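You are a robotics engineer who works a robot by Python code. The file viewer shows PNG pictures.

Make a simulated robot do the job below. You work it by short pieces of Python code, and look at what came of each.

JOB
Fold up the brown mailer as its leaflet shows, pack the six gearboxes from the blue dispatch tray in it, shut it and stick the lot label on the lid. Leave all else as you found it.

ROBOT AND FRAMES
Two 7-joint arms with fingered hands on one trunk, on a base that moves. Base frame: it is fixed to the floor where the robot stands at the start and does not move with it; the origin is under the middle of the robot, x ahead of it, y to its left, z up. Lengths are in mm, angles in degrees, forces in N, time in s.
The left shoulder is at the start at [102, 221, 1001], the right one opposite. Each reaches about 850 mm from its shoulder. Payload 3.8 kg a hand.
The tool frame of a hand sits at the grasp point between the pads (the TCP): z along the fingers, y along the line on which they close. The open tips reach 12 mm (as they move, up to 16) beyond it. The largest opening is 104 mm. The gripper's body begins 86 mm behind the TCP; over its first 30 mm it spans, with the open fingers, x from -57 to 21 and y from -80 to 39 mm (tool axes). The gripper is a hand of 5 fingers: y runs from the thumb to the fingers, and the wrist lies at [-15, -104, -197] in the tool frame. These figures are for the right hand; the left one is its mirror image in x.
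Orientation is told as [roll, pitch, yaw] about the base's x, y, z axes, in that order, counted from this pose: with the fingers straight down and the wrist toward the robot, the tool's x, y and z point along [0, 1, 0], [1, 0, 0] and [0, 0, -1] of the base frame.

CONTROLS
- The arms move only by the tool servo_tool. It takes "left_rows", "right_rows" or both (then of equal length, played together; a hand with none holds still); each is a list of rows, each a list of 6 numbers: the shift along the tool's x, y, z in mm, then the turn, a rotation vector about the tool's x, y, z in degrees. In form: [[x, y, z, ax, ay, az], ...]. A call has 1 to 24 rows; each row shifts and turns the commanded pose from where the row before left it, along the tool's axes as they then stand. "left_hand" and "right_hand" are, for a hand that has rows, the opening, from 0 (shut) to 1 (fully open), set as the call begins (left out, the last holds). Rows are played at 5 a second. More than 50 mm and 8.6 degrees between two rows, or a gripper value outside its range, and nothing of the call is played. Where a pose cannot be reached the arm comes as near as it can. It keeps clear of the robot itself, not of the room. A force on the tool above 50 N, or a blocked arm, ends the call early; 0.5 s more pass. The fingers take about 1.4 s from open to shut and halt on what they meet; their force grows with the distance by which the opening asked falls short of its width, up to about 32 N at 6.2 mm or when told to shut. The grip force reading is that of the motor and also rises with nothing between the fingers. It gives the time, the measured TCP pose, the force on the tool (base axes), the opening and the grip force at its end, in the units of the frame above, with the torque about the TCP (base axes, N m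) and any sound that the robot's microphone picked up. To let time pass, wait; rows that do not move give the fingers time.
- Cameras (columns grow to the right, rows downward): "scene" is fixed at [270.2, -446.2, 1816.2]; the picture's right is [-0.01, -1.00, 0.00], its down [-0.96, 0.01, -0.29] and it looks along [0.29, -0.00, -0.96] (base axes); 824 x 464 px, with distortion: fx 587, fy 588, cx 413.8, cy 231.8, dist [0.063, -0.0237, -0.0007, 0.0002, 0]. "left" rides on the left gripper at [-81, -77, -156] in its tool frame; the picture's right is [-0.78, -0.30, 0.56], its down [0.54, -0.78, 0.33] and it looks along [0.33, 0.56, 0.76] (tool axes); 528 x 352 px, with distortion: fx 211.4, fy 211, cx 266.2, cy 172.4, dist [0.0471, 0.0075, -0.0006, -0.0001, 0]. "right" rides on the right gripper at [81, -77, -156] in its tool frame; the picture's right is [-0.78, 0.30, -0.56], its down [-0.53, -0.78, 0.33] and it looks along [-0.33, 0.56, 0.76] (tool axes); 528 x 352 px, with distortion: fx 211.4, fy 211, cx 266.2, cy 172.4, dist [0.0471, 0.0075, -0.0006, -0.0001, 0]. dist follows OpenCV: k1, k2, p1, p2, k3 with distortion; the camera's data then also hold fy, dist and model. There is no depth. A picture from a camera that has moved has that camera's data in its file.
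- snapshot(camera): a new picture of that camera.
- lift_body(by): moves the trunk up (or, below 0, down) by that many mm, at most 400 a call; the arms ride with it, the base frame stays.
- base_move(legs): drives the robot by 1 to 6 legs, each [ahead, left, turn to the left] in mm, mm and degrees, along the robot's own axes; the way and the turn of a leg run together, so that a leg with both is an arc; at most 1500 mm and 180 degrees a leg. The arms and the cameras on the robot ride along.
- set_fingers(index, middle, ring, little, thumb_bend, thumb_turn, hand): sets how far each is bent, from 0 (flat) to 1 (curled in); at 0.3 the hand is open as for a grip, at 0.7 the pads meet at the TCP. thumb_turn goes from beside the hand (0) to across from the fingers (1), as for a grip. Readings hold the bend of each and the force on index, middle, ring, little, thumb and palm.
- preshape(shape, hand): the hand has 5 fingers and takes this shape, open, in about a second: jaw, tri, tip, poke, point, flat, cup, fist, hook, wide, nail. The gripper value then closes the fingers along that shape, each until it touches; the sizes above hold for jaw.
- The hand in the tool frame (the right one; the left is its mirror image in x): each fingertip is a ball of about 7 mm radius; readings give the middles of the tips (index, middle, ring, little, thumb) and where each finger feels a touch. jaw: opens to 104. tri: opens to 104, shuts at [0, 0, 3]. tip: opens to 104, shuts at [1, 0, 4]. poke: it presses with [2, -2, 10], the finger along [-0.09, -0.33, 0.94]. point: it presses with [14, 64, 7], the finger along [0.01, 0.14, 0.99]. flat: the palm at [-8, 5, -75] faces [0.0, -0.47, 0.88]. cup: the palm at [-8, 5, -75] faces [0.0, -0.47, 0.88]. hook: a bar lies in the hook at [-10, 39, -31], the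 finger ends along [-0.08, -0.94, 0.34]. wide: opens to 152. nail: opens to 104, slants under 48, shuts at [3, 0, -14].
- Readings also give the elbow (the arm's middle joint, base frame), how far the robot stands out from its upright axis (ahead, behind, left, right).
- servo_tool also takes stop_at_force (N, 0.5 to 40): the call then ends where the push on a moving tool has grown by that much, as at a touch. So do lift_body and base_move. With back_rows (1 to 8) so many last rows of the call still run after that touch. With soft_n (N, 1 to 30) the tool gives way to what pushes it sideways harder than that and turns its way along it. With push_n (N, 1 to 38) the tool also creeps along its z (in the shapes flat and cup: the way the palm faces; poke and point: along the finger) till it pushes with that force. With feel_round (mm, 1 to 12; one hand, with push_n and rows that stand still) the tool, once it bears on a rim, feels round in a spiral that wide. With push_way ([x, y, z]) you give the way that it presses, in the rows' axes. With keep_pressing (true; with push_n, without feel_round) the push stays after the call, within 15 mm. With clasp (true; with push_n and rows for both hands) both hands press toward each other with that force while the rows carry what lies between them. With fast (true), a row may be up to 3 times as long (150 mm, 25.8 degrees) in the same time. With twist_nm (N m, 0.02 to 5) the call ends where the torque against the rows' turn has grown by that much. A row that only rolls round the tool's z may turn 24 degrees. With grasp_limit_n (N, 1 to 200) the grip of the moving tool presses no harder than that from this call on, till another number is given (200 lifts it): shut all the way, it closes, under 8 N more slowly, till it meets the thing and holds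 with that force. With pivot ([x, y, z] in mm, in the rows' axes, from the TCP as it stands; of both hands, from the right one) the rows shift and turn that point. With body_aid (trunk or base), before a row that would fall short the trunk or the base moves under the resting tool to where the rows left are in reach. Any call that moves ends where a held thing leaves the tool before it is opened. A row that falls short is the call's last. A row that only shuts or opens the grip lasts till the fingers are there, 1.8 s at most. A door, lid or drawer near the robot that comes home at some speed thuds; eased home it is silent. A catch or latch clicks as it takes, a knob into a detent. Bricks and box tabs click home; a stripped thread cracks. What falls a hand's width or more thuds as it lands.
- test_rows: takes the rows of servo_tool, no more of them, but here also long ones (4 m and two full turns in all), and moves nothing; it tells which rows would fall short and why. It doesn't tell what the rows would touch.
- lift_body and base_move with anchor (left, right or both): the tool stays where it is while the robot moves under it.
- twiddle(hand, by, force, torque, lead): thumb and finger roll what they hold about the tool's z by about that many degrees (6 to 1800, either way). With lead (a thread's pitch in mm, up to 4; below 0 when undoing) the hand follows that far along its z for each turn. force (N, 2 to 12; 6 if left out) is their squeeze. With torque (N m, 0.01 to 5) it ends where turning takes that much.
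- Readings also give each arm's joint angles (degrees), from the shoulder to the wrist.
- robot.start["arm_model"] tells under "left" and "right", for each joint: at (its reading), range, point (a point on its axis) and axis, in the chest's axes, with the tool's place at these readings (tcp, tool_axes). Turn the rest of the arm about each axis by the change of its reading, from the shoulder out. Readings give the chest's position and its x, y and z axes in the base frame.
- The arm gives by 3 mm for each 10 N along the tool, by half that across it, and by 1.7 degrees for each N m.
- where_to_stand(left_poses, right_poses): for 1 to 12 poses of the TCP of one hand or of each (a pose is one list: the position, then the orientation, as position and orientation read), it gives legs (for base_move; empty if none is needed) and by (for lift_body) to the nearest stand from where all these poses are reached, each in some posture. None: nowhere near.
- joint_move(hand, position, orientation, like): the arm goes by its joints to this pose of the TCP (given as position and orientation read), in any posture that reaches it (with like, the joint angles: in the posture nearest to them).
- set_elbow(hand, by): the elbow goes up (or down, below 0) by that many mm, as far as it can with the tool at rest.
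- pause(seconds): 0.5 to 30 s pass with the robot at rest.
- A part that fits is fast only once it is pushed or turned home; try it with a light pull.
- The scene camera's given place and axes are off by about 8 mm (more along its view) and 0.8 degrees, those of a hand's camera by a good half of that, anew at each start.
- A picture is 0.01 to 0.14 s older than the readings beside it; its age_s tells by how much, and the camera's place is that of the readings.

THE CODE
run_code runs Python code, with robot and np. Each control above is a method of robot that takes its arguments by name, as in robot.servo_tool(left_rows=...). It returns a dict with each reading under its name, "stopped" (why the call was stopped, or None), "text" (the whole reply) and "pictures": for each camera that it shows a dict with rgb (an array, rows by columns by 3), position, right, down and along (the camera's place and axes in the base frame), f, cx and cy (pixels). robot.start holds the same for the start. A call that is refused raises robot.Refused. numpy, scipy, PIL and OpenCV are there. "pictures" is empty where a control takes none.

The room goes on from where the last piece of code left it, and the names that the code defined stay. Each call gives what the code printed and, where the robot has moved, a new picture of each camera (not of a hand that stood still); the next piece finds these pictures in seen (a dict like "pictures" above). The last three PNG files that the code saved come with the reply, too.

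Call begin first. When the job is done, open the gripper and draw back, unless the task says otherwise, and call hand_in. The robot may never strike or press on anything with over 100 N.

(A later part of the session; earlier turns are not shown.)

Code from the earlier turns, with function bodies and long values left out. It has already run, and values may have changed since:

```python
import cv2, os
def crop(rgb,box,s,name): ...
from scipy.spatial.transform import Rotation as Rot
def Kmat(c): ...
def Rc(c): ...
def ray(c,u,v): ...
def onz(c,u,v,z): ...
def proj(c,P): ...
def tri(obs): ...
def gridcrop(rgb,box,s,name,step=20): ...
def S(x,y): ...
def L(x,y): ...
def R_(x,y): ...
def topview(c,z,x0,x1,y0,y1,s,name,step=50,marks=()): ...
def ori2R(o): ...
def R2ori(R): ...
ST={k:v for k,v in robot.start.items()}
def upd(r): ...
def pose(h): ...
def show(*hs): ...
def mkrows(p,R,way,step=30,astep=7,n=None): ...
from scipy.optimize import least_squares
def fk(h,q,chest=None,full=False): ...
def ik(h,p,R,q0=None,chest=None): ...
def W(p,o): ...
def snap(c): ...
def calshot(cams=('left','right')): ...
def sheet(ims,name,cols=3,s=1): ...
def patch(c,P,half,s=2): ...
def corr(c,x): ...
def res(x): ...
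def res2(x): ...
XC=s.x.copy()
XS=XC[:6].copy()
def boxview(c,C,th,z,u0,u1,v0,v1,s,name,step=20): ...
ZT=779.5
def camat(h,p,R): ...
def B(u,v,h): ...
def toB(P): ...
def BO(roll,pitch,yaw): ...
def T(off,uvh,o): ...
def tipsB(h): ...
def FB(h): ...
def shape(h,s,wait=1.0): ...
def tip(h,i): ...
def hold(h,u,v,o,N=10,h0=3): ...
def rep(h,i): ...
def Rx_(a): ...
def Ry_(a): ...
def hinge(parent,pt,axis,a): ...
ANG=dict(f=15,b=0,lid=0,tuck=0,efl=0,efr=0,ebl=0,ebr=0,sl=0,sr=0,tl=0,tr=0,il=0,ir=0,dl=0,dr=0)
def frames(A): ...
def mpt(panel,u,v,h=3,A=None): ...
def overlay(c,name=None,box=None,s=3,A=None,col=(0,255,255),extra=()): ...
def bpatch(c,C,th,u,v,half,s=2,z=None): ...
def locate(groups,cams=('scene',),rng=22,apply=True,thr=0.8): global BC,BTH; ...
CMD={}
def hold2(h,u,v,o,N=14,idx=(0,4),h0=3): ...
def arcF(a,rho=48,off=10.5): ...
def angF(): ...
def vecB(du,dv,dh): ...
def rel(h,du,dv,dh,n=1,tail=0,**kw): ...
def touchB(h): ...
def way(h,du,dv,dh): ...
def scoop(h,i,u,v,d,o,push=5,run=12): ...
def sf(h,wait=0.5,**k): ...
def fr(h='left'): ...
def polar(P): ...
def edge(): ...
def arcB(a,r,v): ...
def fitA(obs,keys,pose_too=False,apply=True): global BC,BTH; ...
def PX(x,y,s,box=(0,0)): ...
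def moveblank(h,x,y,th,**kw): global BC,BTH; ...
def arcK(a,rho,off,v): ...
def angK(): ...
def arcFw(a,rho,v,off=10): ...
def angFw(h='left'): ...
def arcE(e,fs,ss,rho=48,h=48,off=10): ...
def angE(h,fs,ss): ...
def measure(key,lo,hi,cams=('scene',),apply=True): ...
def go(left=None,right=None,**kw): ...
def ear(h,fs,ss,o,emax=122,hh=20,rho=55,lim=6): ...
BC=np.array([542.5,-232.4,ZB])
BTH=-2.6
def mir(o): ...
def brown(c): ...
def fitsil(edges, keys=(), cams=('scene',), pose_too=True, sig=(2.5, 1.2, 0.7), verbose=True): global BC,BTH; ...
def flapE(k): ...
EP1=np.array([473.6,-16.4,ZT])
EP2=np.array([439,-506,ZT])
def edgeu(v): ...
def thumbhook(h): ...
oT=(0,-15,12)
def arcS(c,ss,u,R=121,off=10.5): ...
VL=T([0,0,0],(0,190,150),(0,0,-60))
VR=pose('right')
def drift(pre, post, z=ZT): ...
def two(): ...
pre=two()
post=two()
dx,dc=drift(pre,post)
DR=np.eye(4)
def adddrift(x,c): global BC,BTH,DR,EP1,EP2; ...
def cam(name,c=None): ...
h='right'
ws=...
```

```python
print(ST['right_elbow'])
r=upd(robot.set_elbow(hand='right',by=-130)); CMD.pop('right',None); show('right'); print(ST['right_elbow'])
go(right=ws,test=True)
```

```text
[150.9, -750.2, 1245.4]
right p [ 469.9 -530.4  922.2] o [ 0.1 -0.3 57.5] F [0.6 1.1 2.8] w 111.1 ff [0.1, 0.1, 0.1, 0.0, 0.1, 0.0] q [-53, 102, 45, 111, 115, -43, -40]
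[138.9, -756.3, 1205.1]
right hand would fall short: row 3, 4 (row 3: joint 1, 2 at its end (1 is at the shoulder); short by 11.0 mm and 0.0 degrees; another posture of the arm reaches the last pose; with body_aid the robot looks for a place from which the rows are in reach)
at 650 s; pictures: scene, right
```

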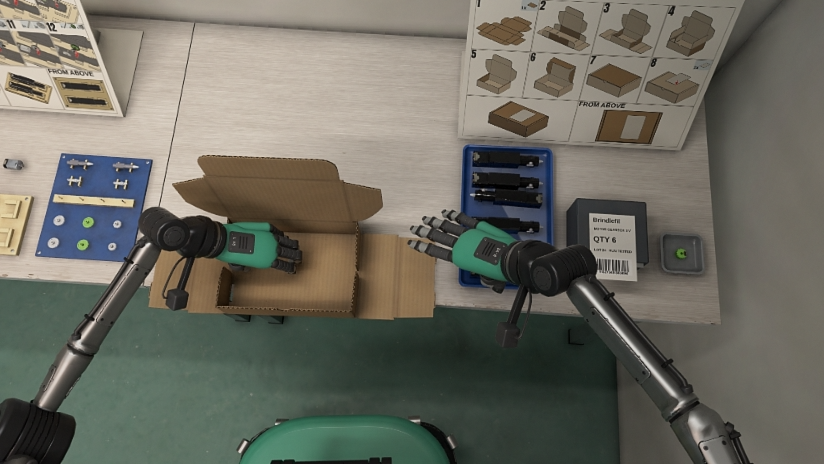

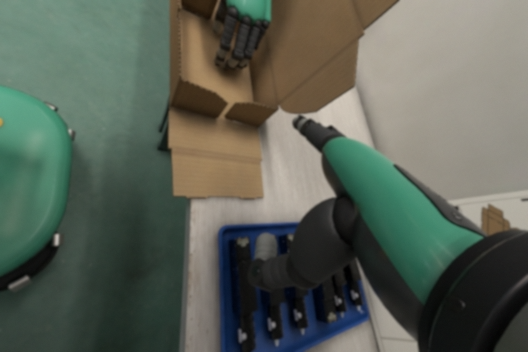

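```python
def jplan(h,w,q0):
    q,e,a=ik(h,*w,q0=q0); qa=np.array(ST[h+'_joint angles']); print(q,round(e,2))
    for t in np.linspace(0,1,6):
        P,R,pts=fk(h,qa+(q-qa)*t,full=True); print('  ',P,R2ori(R),'elbow',pts[3])
    return q
def jmove(h,w,q):
    r=upd(robot.joint_move(hand=h,position=list(map(float,w[0])),orientation=list(map(float,R2ori(w[1]))),like=list(map(float,q)))); CMD.pop(h,None); show(h)
wj=W([450,-540,930],[0,-10,25]); q=jplan('right',wj,[10,55,-30,125,30,-60,40])
```

```text
[-11.8  53.8  17.  130.8  60.7 -61.5  -0.5] 0.0
   [ 471.  -530.9  922.4] [ 0.1 -0.4 57.3] elbow [ 138.  -760.2 1206.1]
   [ 453.5 -568.6  921.7] [-1.3  1.1 50.2] elbow [  95.9 -769.7 1184.1]
   [ 439.6 -586.9  917.9] [-2.1  0.8 43.3] elbow [  61.7 -770.4 1150.6]
   [ 433.6 -586.6  914.6] [-2.2 -1.2 36.8] elbow [  38.8 -762.  1108.5]
   [ 437.4 -569.8  916.8] [-1.6 -4.8 30.7] elbow [  29.4 -744.9 1062.2]
   [ 450. -540.  930.] [ -0. -10.  25.] elbow [  34.3 -719.4 1016.1]
at 650 s; pictures: none, as the robot has not moved
```

```python
jmove('right',wj,q)
go(right=ws,test=True)
go(right=ws[0]); r=go(right=ws[1],step=10,stop_at_force=3); assert not r['stopped']
r=go(right=ws[2],step=4,stop_at_force=3,tail=1); rep('right',4); print(tipsB('right'))
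overlay(cam('right'),'r.png',None,2);
```

```text
right p [ 449.4 -539.9  930.4] o [-0.1 -9.9 24.9] F [ 0.  -0.3  0.5] w 111.0 ff [0.0, 0.1, 0.0, 0.1, 0.1, 0.1] q [-12, 54, 16, 131, 60, -61, 0]
every row is in reach
right tip [ -61.  -239.4  -12. ] F [-2.  -0.5  0.4] ff [0.1, 0.0, 0.0, 0.0, 2.3, 0.1] other F [ 0.  -0.1 18.1]
[[  52.9 -202.8   29.4]
 [  68.1 -222.9   28.4]
 [  65.1 -246.3   30. ]
 [  44.5 -271.4   36.8]
 [ -61.  -239.4  -12. ]]
at 660 s; pictures: scene, right, r.png
```

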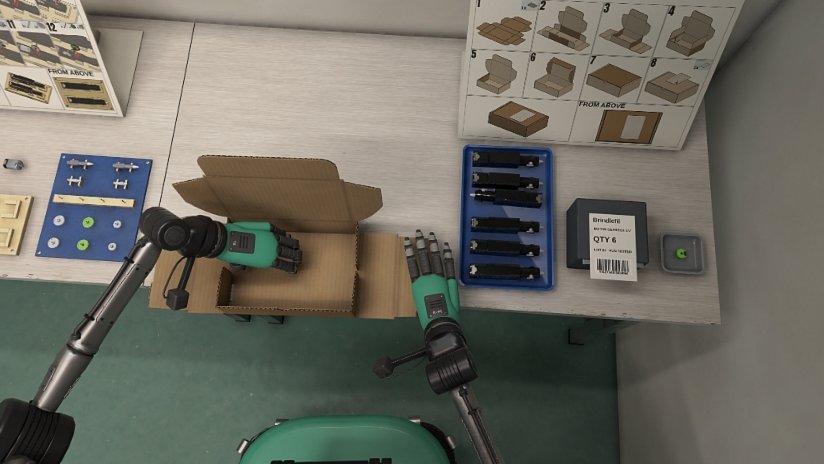

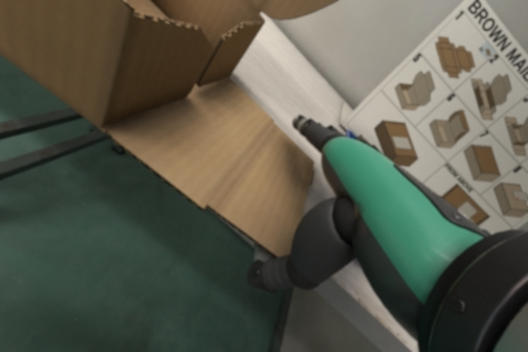

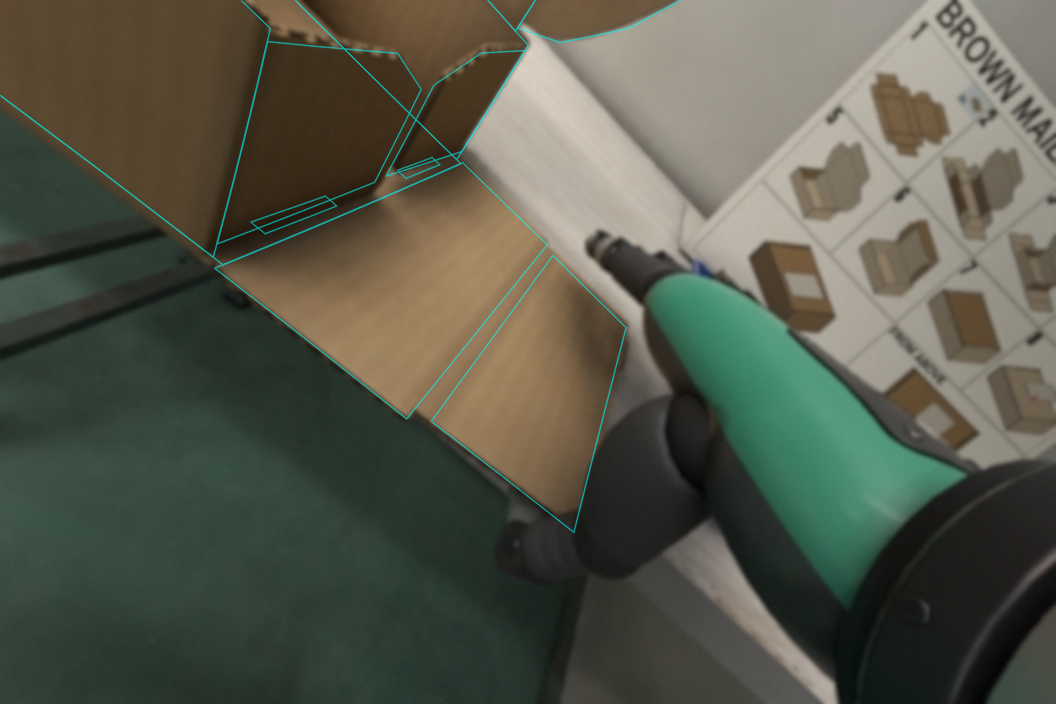

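```python
h='right'
r=go(right=[T(tip(h,4),(-63,-237,-11),oT),T(tip(h,4),(-63,-237,11),oT),T(tip(h,4),(-58,-235,15),oT)],step=4,stop_at_force=6); rep(h,4); assert not r['stopped']
for cs in ((20,30),(40,50),(60,70)):
    r=go(right=[T(tip(h,4),arcS(c,-1,-58,114),oT) for c in cs],step=6,stop_at_force=6,tail=1); print(cs[-1],end=' '); rep(h,4); print('   ',touchB(h)); assert not r['stopped']
overlay(cam('right'),'r.png',None,2,A=dict(sr=58,tr=13,ir=13)); overlay(cam('left'),'l.png',(150,0,400,200),4,A=dict(sr=58,tr=13,ir=13));
```

```text
right tip [ -59.2 -234.9   13.2] F [-2.8 -0.1 -0.4] ff [0.0, 0.1, 0.0, 0.0, 2.8, 0.0] other F [ 1.   1.6 17.5]
30 right tip [ -58.  -221.5   46.8] F [-1.9 -1.4 -0.2] ff [0.0, 0.0, 0.0, 0.0, 4.7, 0.0] other F [ 1.4  1.7 18.8]
    [None, None, None, None, [-58.3, -217.1, 51.8]]
50 right tip [ -57.1 -196.8   80.7] F [-0.7 -0.8 -1.9] ff [0.0, 0.1, 0.0, 0.0, 2.0, 0.0] other F [-0.2  0.7 18.6]
    [None, None, None, None, [-57.1, -192.0, 84.8]]
70 right tip [ -57.6 -165.9  105. ] F [ 0.7 -1.  -1.4] ff [0.1, 0.0, 0.1, 0.1, 1.0, 0.0] other F [ 0.4  1.5 17.9]
    [None, None, None, None, [-58.7, -160.2, 105.9]]
at 668 s; pictures: scene, right, r.png, l.png
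```

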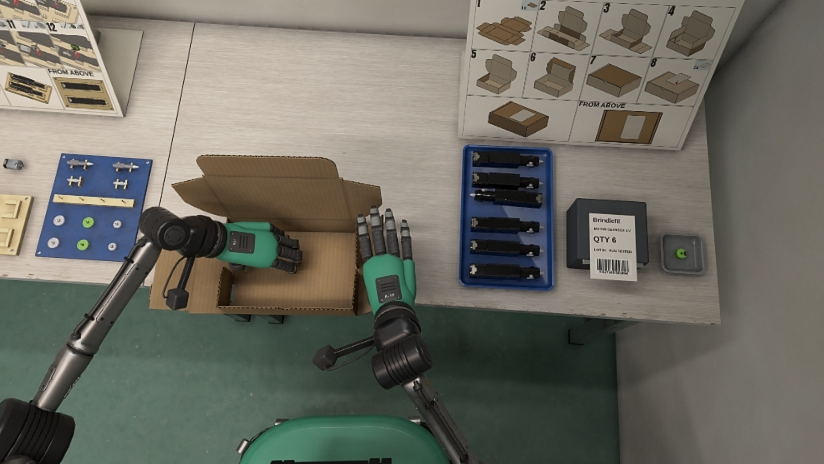

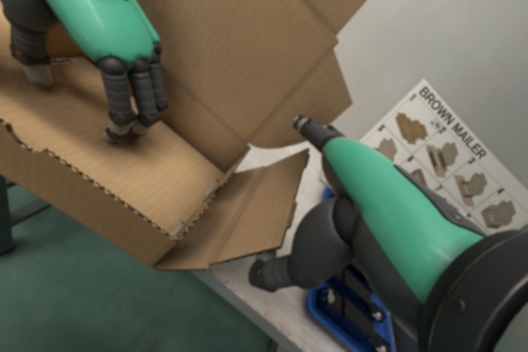

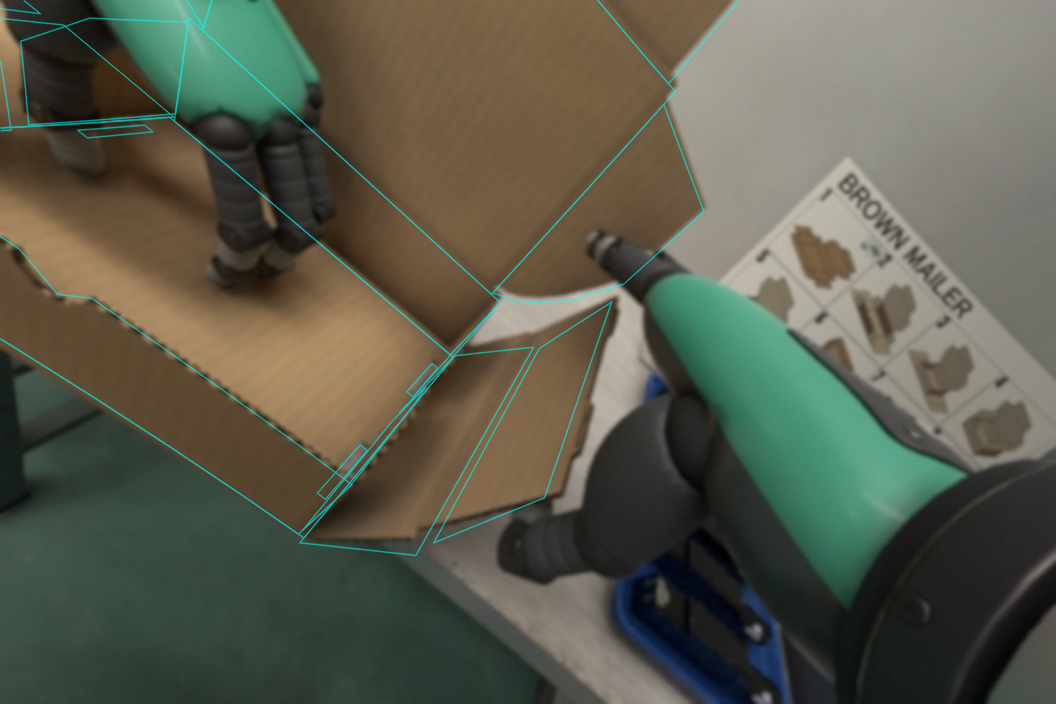

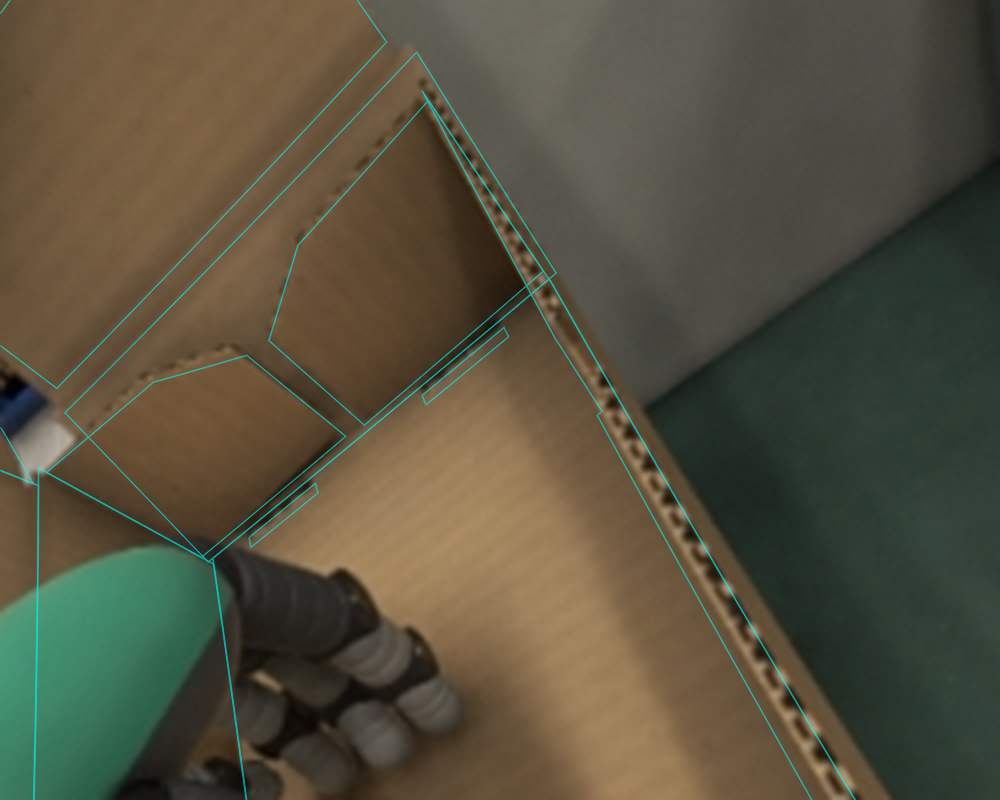

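```python
def arcI(a,ss,u,rho=45,off=10.5,hv=None):
    # a: absolute angle of the inner panel (90 up, 180 level inward, 270 down)
    t=np.radians((a-90)/2); hv=116-6.5*np.sin(t); hh=67.5+6.5*np.cos(t); a=np.radians(a)
    return (u,ss*(hv+rho*np.cos(a)+off*np.sin(a)),hh+rho*np.sin(a)-off*np.cos(a))
r=go(right=[T(tip(h,4),arcS(c,-1,-58,114),oT) for c in (80,90)],step=6,stop_at_force=6,tail=1); rep(h,4); assert not r['stopped']
for As in ((105,120),(135,150),(165,180)):
    r=go(right=[T(tip(h,4),arcI(a,-1,-56,42),oT) for a in As],step=5,stop_at_force=8,tail=1); print(As[-1],end=' '); rep(h,4); print('   ',touchB(h)); assert not r['stopped']
overlay(cam('right'),'r.png',None,2,A=dict(sr=90,tr=45,ir=45)); overlay(cam('left'),'l.png',(150,0,400,200),4,A=dict(sr=90,tr=45,ir=45));
```

```text
right tip [ -58.2 -128.1  113.6] F [-0.  -1.2 -0.3] ff [0.0, 0.1, 0.0, 0.0, 0.9, 0.1] other F [ 1.   1.9 18.2]
  off target right [ 1.9 -3.1 -0.6] 0.3
120 right tip [ -53.5 -106.3  114.4] F [-0.  -2.9  0.6] ff [0.0, 0.0, 0.1, 0.0, 2.4, 0.0] other F [ 1.5  1.1 17.6]
    [None, None, None, None, [-49.3, -100.7, 109.0]]
150 right tip [-55.2 -83.3 103.1] F [ 0.3 -2.6  1.9] ff [0.1, 0.0, 0.1, 0.0, 2.8, 0.1] other F [ 2.3  2.2 17.1]
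    [None, None, None, None, [-57.1, -77.6, 95.9]]
180 right tip [-54.7 -67.9  83.1] F [-0.3 -1.7  2.3] ff [0.1, 0.0, 0.0, 0.0, 2.5, 0.0] other F [ 0.8  0.4 17.3]
    [None, None, None, None, [-55.4, -71.5, 74.7]]
at 676 s; pictures: scene, right, r.png, l.png
```

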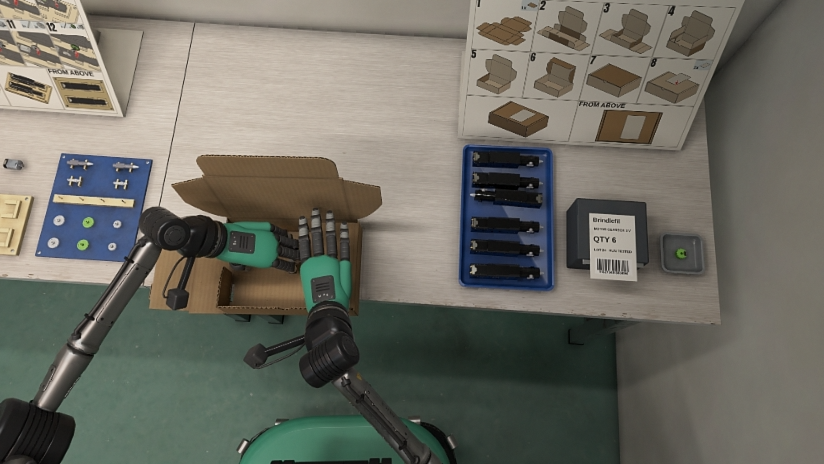

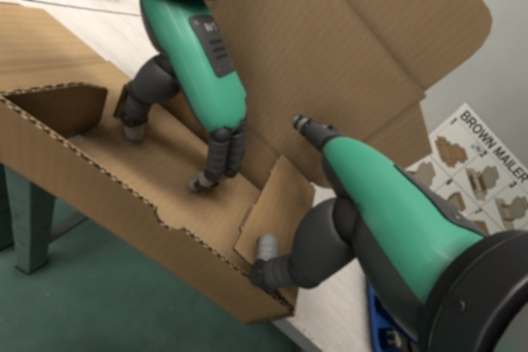

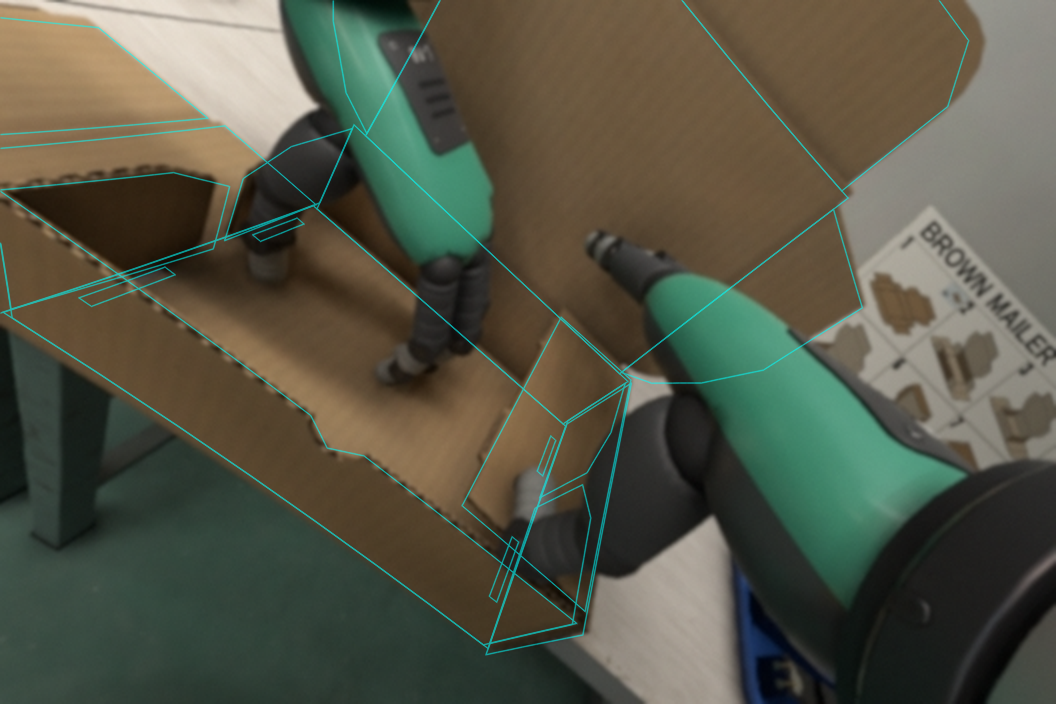

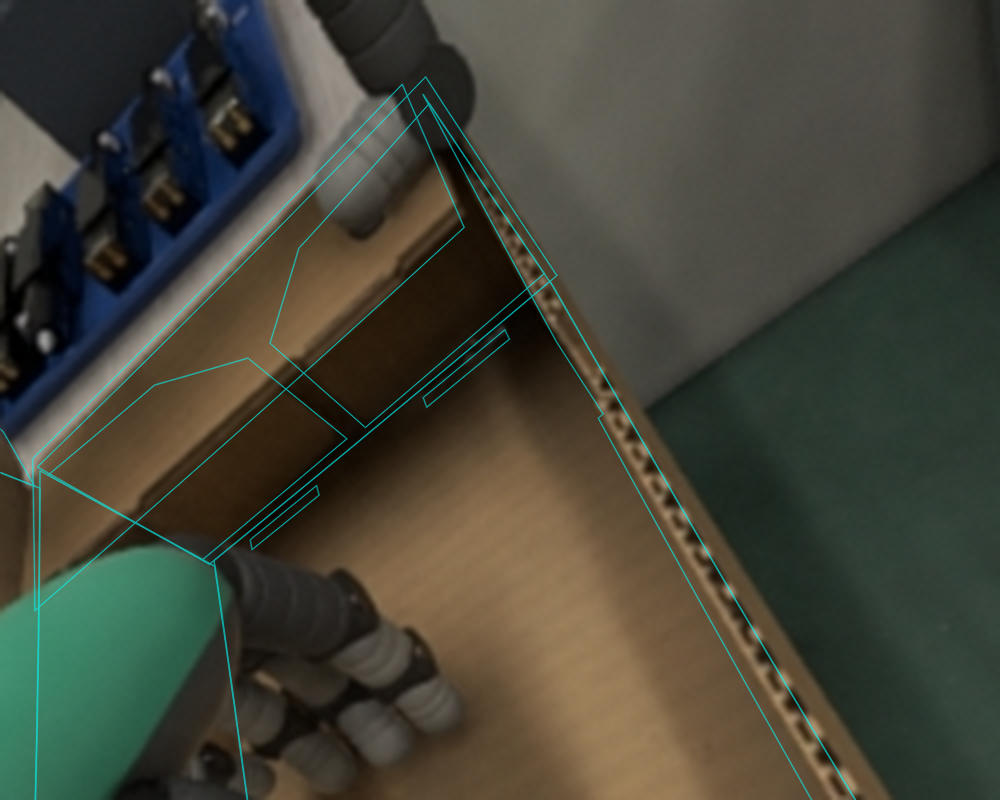

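```python
go(right=[T(tip(h,4),arcI(a,-1,-56,42),oT) for a in (165,150,135,120,105)]+[T(tip(h,4),arcS(c,-1,-58,108),oT) for c in (85,75,65)],step=7,tail=2); rep(h,4)
r=go(right=[T(tip(h,4),(-95,-180,100),oT)],step=10)
go(right=T(tip(h,4),(-110,-260,150),oT),tail=1)
ANG.update(sr=60,tr=20,ir=20)
overlay(cam('right'),'r.png',None,2); overlay(cam('left'),'l.png',(100,0,400,200),4); overlay(cam('scene'),'s.png',(140,100,480,370));
```

```text
right tip [ -58.7 -171.9   91.4] F [ 0.  -0.2 -0.2] ff [0.0, 0.0, 0.0, 0.1, 0.0, 0.0] other F [ 1.2 -0.3 17.3]
TXT: right hand out of reach, approached as far as the arm can: row 3 (row 3: joint 4 at its end (1 is at the shoulder); short by 21.0 mm and 0.0 degrees)
  off target right [  9.2  36.7 -23.1] 0.2
at 683 s; pictures: scene, right, r.png, l.png, s.png
```

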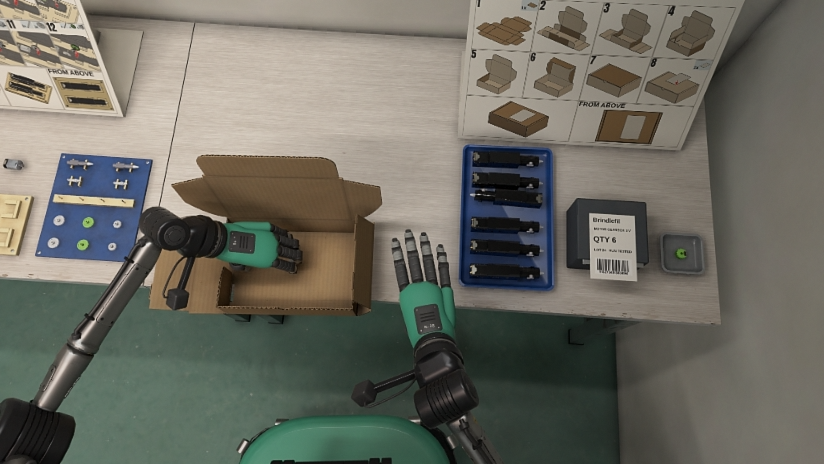

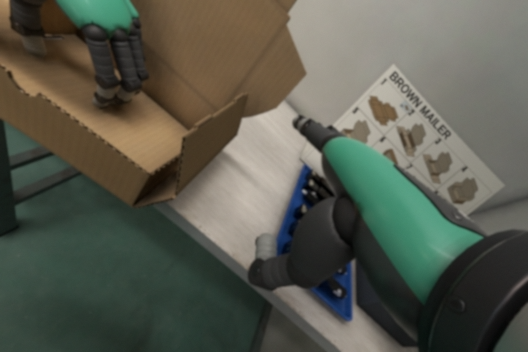

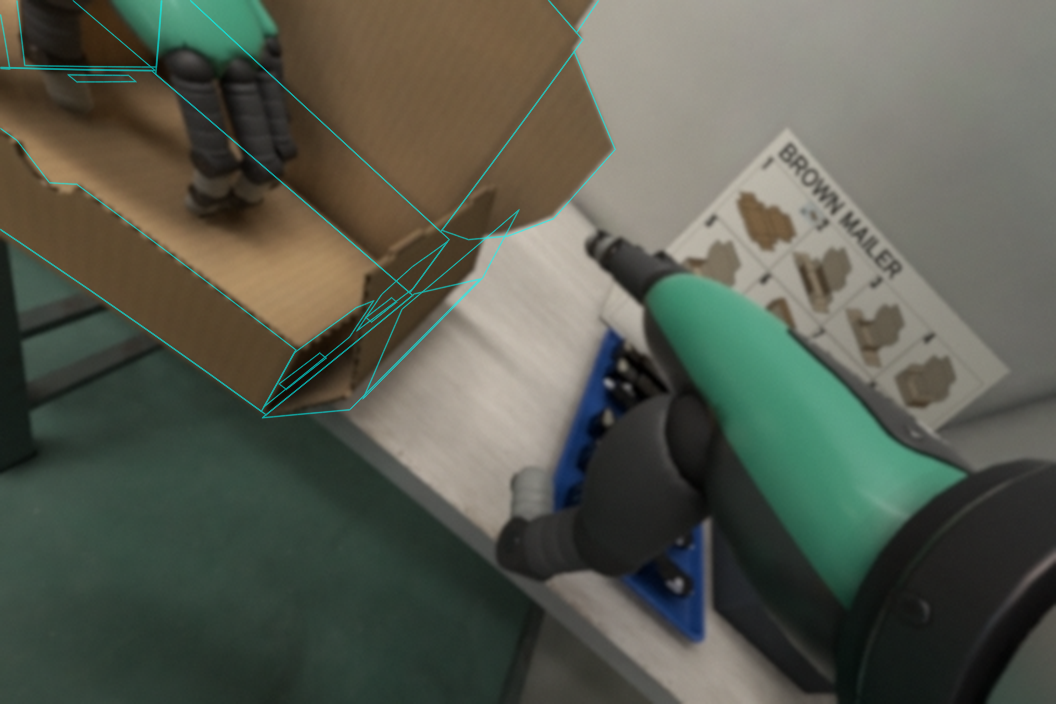

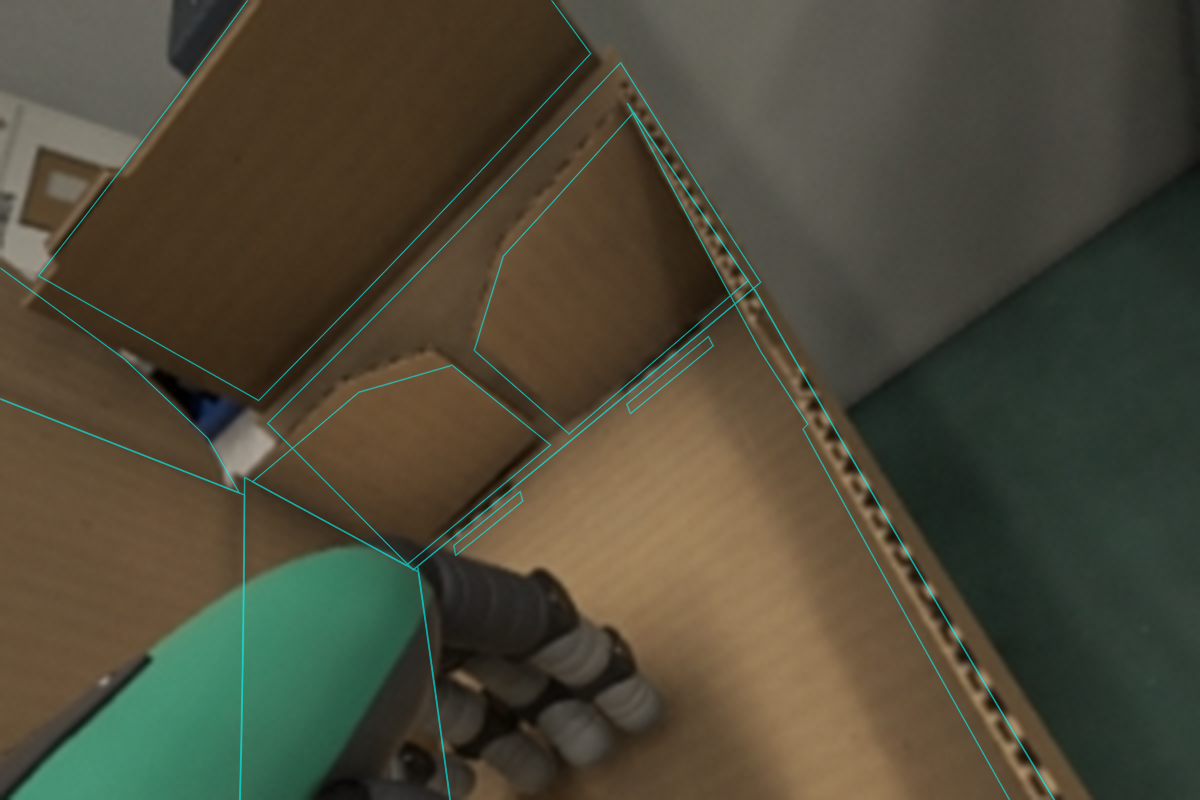

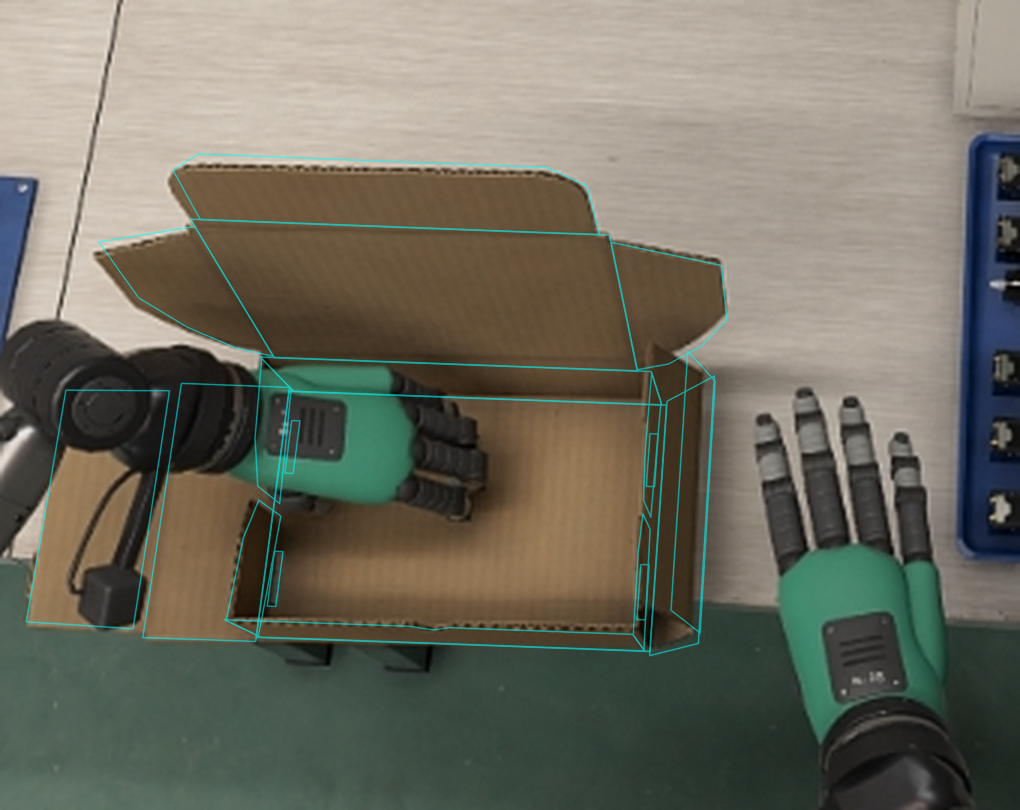

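```python
ANG.update(sr=62,tr=28,ir=28,f=87,lid=-7)
def PF(a,rho=45,off=10):
    q=arcI(a,1,0,rho,off); return np.array([116-q[1],q[2]])
def pinchpose(ss,Pf,Pt,u=-10):
    d=np.array(Pf)-np.array(Pt); pit=-np.degrees(np.arctan2(d[1],d[0])); m=(np.array(Pf)+np.array(Pt))/2
    return T([0,0,3],(u,ss*(116-m[0]),m[1]),(0,pit,-ss*90)),(np.linalg.norm(d)-14)/106
def trail(Pf,pit=22,d=66): return np.array(Pf)-d*np.array([np.cos(np.radians(pit)),np.sin(np.radians(pit))])
h='right'; ss=-1
wa,op=pinchpose(ss,(-60,140),trail((-60,140)))
wb,_=pinchpose(ss,(-35,118),trail((-35,118)))
seq=[pinchpose(ss,PF(a),trail(PF(a)))[0] for a in (110,130,150,165,180)]
go(right=[wa,wb]+seq+[pinchpose(ss,PF(270),(-10,24))[0]],test=True)
shape(h,'jaw',0.5)
go(right=wa,right_hand=op,tail=3); print(tipsB(h)); show(h)
```

```text
every row is in reach
right jaw [[6.1, 59.0, 3.2], [-10.4, 58.6, 3.9], [-27.4, 58.9, -0.6], [-43.4, 56.9, -19.3], [0.6, -58.8, 1.6]]
[[ -15.4 -177.8  138.7]
 [   2.2 -176.6  138.2]
 [  19.2 -177.1  143.6]
 [  32.  -180.4  154.5]
 [  -9.3 -237.5  115.5]]
right p [ 487.3 -436.7  910.1] o [  0.1 -22.2  86.5] F [-0.2  0.5  1.2] w 50.8 ff [0.1, 0.0, 0.0, 0.1, 0.0, 0.1] q [31, 44, -19, 93, 104, -81, -69]
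at 688 s; pictures: scene, right
```

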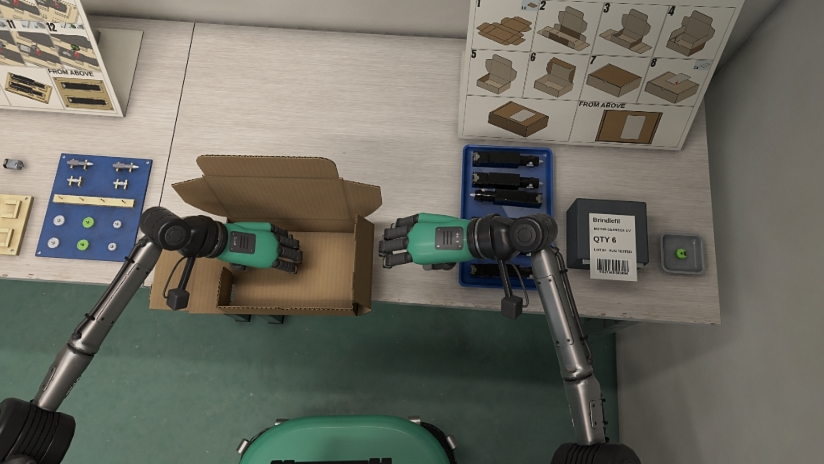

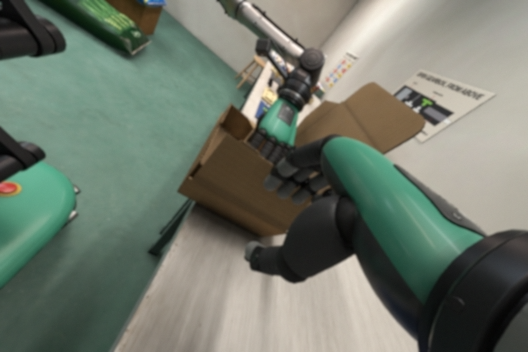

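```python
def rep2(h): 
    t=tipsB(h); print('  idx',t[0],'mid',t[1],'th',t[4],'F',FB(h),'ff',ST[h+'_finger forces'],'w',ST[h+'_width'],'oF',FB('left' if h=='right' else 'right'))
r=go(right=[wb]+seq[:3],step=6,stop_at_force=8); rep2(h); assert not r['stopped']
r=go(right=seq[3:],step=5,stop_at_force=8,tail=1); rep2(h); print(touchB(h)); assert not r['stopped']
ANG.update(sr=90,tr=45,ir=45)
overlay(cam('right'),'r.png',(100,50,400,330),3.5); overlay(cam('left'),'l.png',(150,0,400,200),4);
```

```text
idx [-13.9 -78.1 103.3] mid [  2.4 -79.1 103.3] th [  -8.6 -138.9   78.6] F [-0.1 -0.6  0.7] ff [0.8, 0.0, 0.1, 0.0, 0.1, 0.0] w 51.5 oF [ 0.3 -0.7 18.5]
  idx [-15.4 -63.5  81.1] mid [  1.6 -64.8  80. ] th [  -9.7 -125.1   57.3] F [ 0.2 -1.8  2. ] ff [0.0, 1.9, 0.0, 0.0, 0.0, 0.0] w 50.9 oF [ 1.  -1.1 17.5]
[None, [0.4, -62.6, 72.6], None, None, None]
at 694 s; pictures: scene, right, r.png, l.png
```

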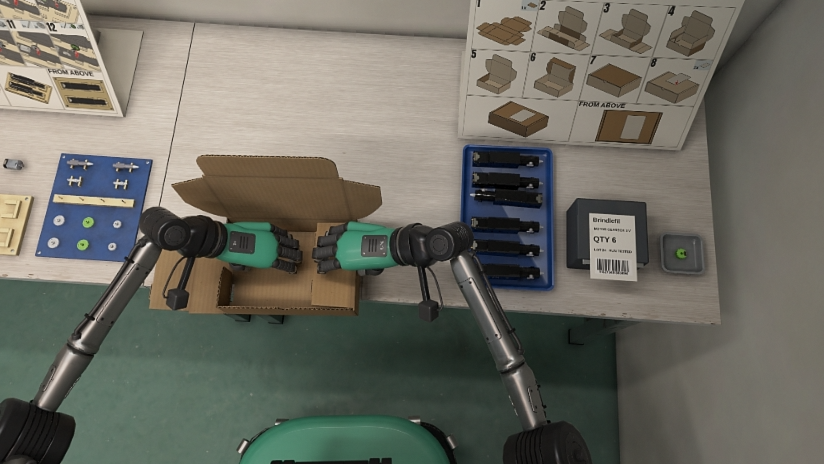

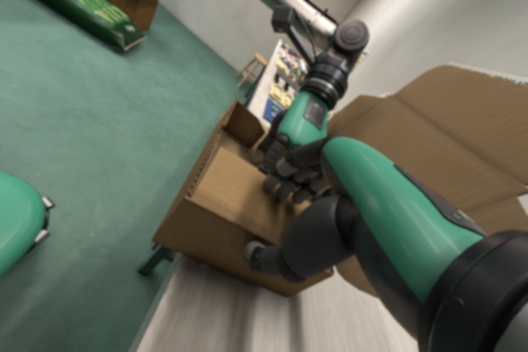

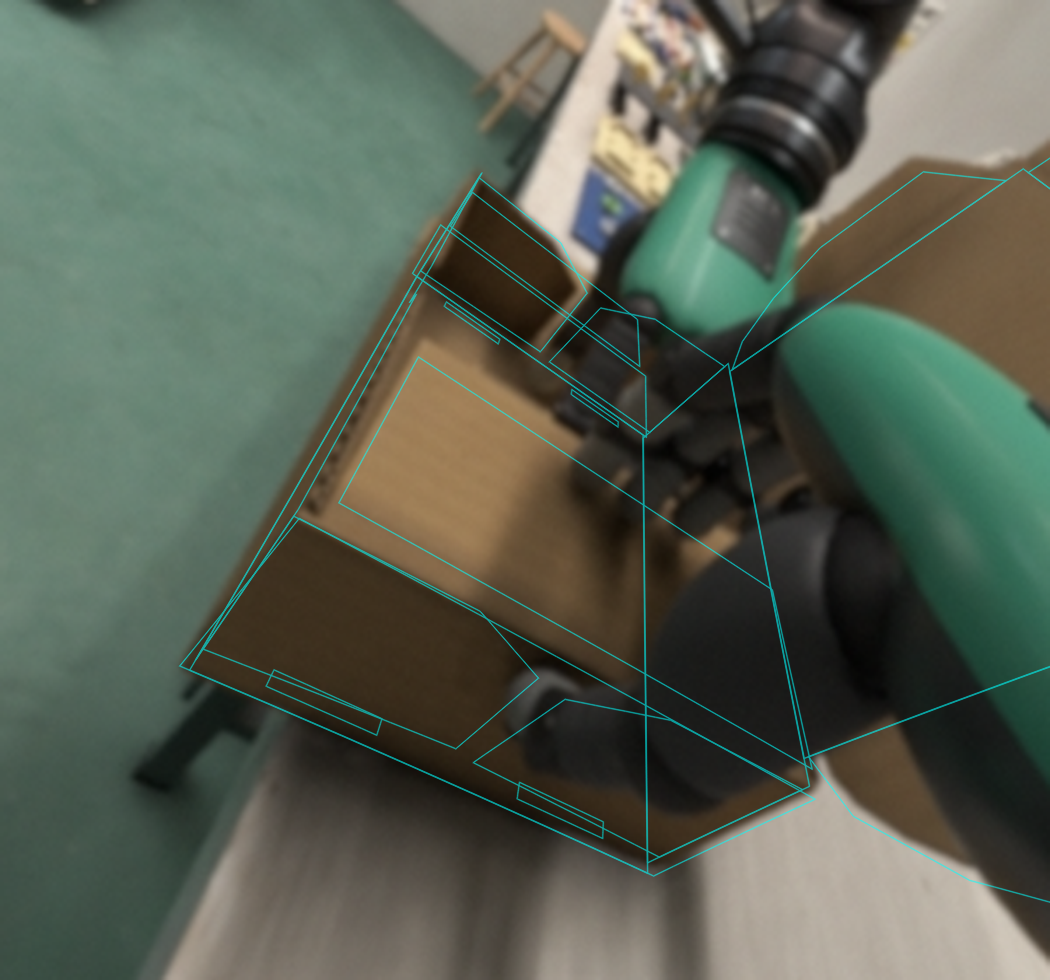

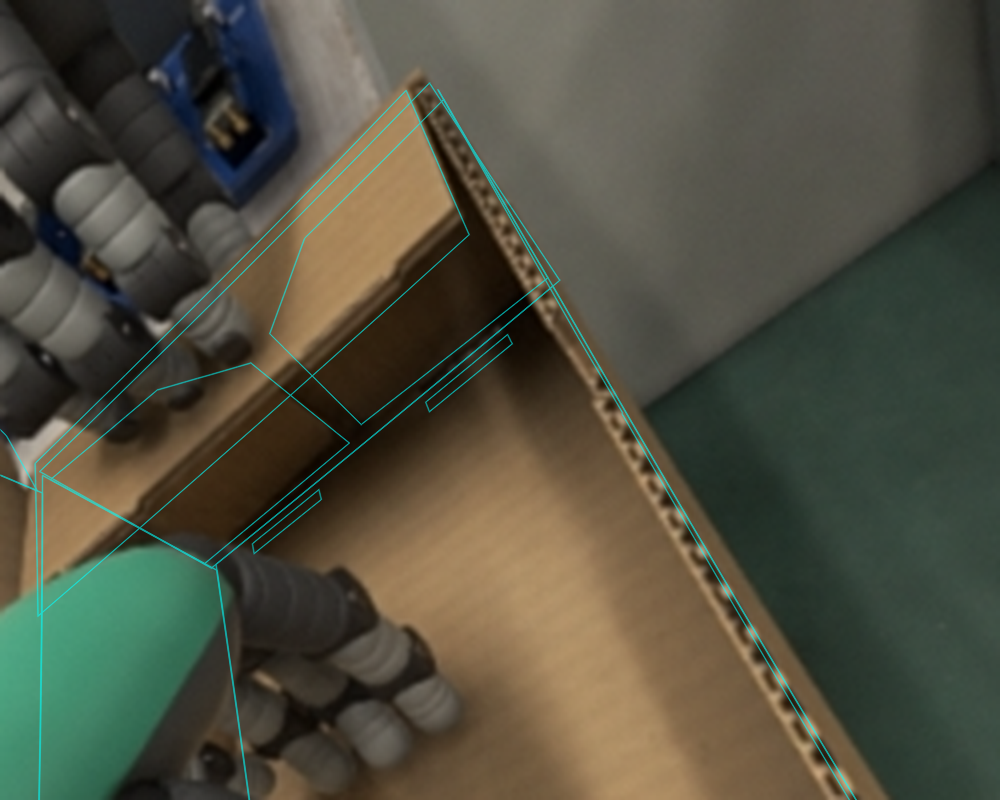

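```python
def roll_steps(h,ss,plan,wt=-8.5):
    for a,ht in plan:
        w,op=pinchpose(ss,PF(a,44),(wt,ht))
        r=go(**{h:w},step=3,astep=2,stop_at_force=12)
        if r['stopped']: rep2(h); return False
        r=upd(robot.servo_tool(**{h+'_rows':[[0]*6]*3,h+'_hand':float(max(op,0))})); print(a,round(op,2),end=''); rep2(h)
        if max(ST[h+'_finger forces'])>14: return False
    return True
ok=roll_steps(h,ss,[(195,53),(210,47),(222,42),(234,37),(245,32)])
overlay(cam('right'),'r.png',(100,50,400,330),3.5,A=dict(tr=77,ir=77)); overlay(cam('left'),'l.png',(150,0,400,200),4,A=dict(tr=77,ir=77));
```

```text
195 0.44  idx [-13.9 -71.2  68.2] mid [  2.2 -71.9  69.2] th [  -8.6 -121.6   55.3] F [-0.4 -3.   2.1] ff [0.0, 1.4, 0.0, 0.0, 2.6, 0.0] w 37.2 oF [ 0.6  2.4 19.2]
210 0.42  idx [-14.4 -65.5  59.3] mid [  2.2 -65.9  59.3] th [  -9.  -122.6   49.1] F [0.3 0.2 2.7] ff [0.1, 1.3, 0.1, 0.0, 0.2, 0.0] w 42.5 oF [ 0.1  4.4 19.8]
222 0.38  idx [-13.4 -71.4  47.9] mid [  3.3 -71.4  47.4] th [  -8.2 -121.6   42.3] F [-1.  -0.8  0.7] ff [1.4, 1.0, 0.7, 0.0, 2.4, 0.0] w 37.9 oF [ 0.   4.5 17.9]
  off target right [1.3 1.3 3.3] 0.3
234 0.33  idx [-13.3 -75.8  41.3] mid [  3.6 -76.   42.7] th [  -8.1 -121.5   39.8] F [-0.3 -0.   1.9] ff [1.7, 1.2, 0.6, 0.0, 5.0, 0.0] w 33.1 oF [-1.2  5.5 18.4]
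245 0.27  idx [-14.7 -82.8  33.6] mid [  2.  -82.   33.5] th [  -9.  -120.8   32.2] F [ 0.2 -2.6  1.1] ff [2.3, 0.8, 0.0, 0.1, 6.6, 0.0] w 26.3 oF [ 0.2  4.2 18.6]
at 706 s; pictures: scene, right, r.png, l.png
```

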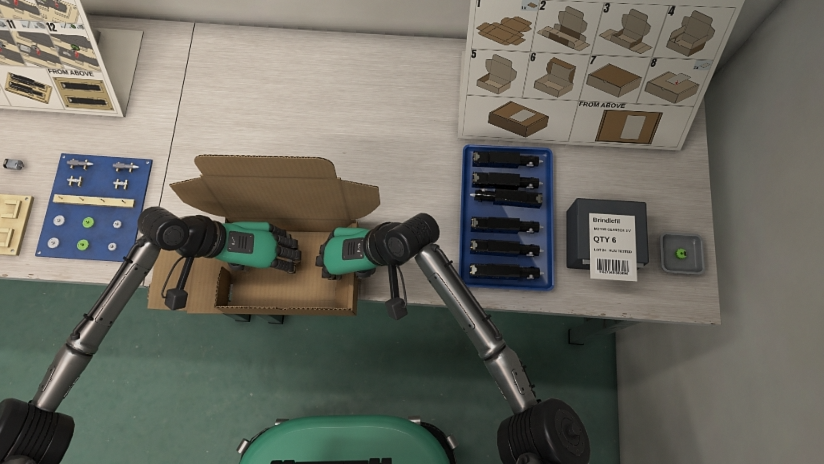

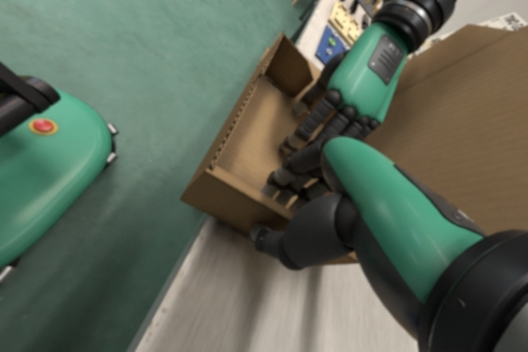

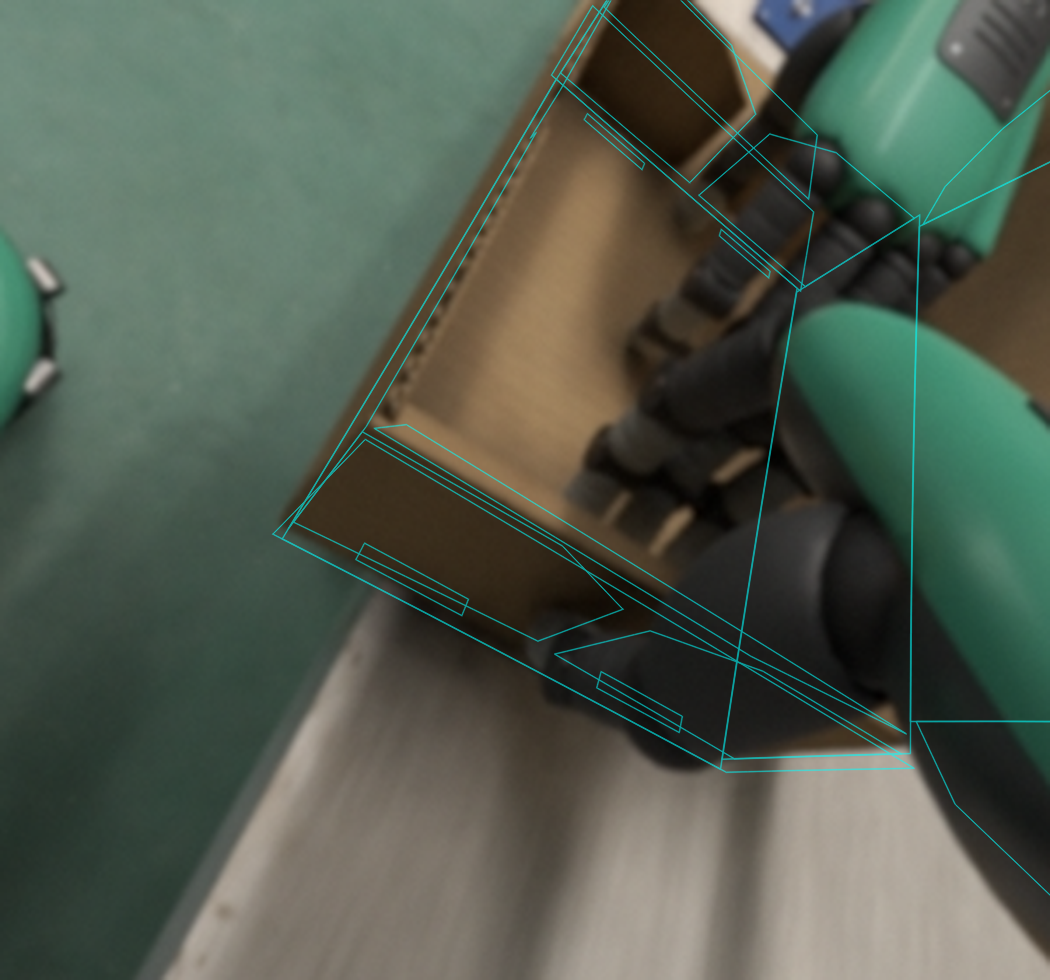

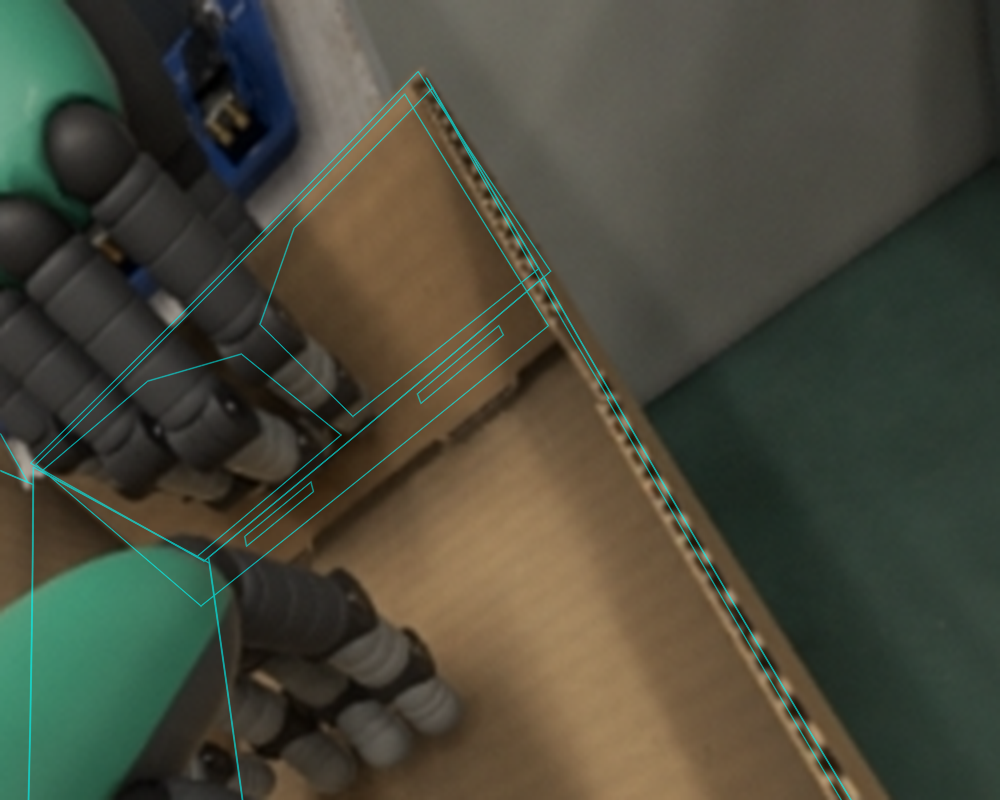

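```python
BC=B(0,3,3)
ok=roll_steps(h,ss,[(254,28),(262,25)],wt=-9)
if ok:
    w,op=pinchpose(ss,(15.5,22),(-9,22))
    r=go(right=w,step=3,astep=2,stop_at_force=12)
    r=upd(robot.servo_tool(right_rows=[[0]*6]*8,right_hand=0.0,grasp_limit_n=20)); rep2(h); print(r['text'][-300:])
ANG.update(tr=90,ir=90)
overlay(cam('left'),'l.png',(150,0,400,200),4);
```

```text
off target right [2.  2.5 2.8] 0.3
254 0.22  idx [-13.8 -88.4  29.7] mid [  2.8 -87.3  30.7] th [  -8.2 -122.8   30.1] F [ 0.1 -4.6  2.6] ff [1.7, 0.7, 0.5, 0.0, 7.5, 0.1] w 22.7 oF [ 0.7  4.4 18.3]
  off target right [2.5 0.8 4.4] 0.3
262 0.17  idx [-13.7 -92.9  27. ] mid [  2.  -91.3  28. ] th [  -8.3 -124.6   27.8] F [-0.4 -4.   4.5] ff [9.7, 4.4, 1.8, 0.0, 18.8, 0.1] w 19.6 oF [ 0.1  3.9 18.6]
at 710 s; pictures: scene, right, l.png
```

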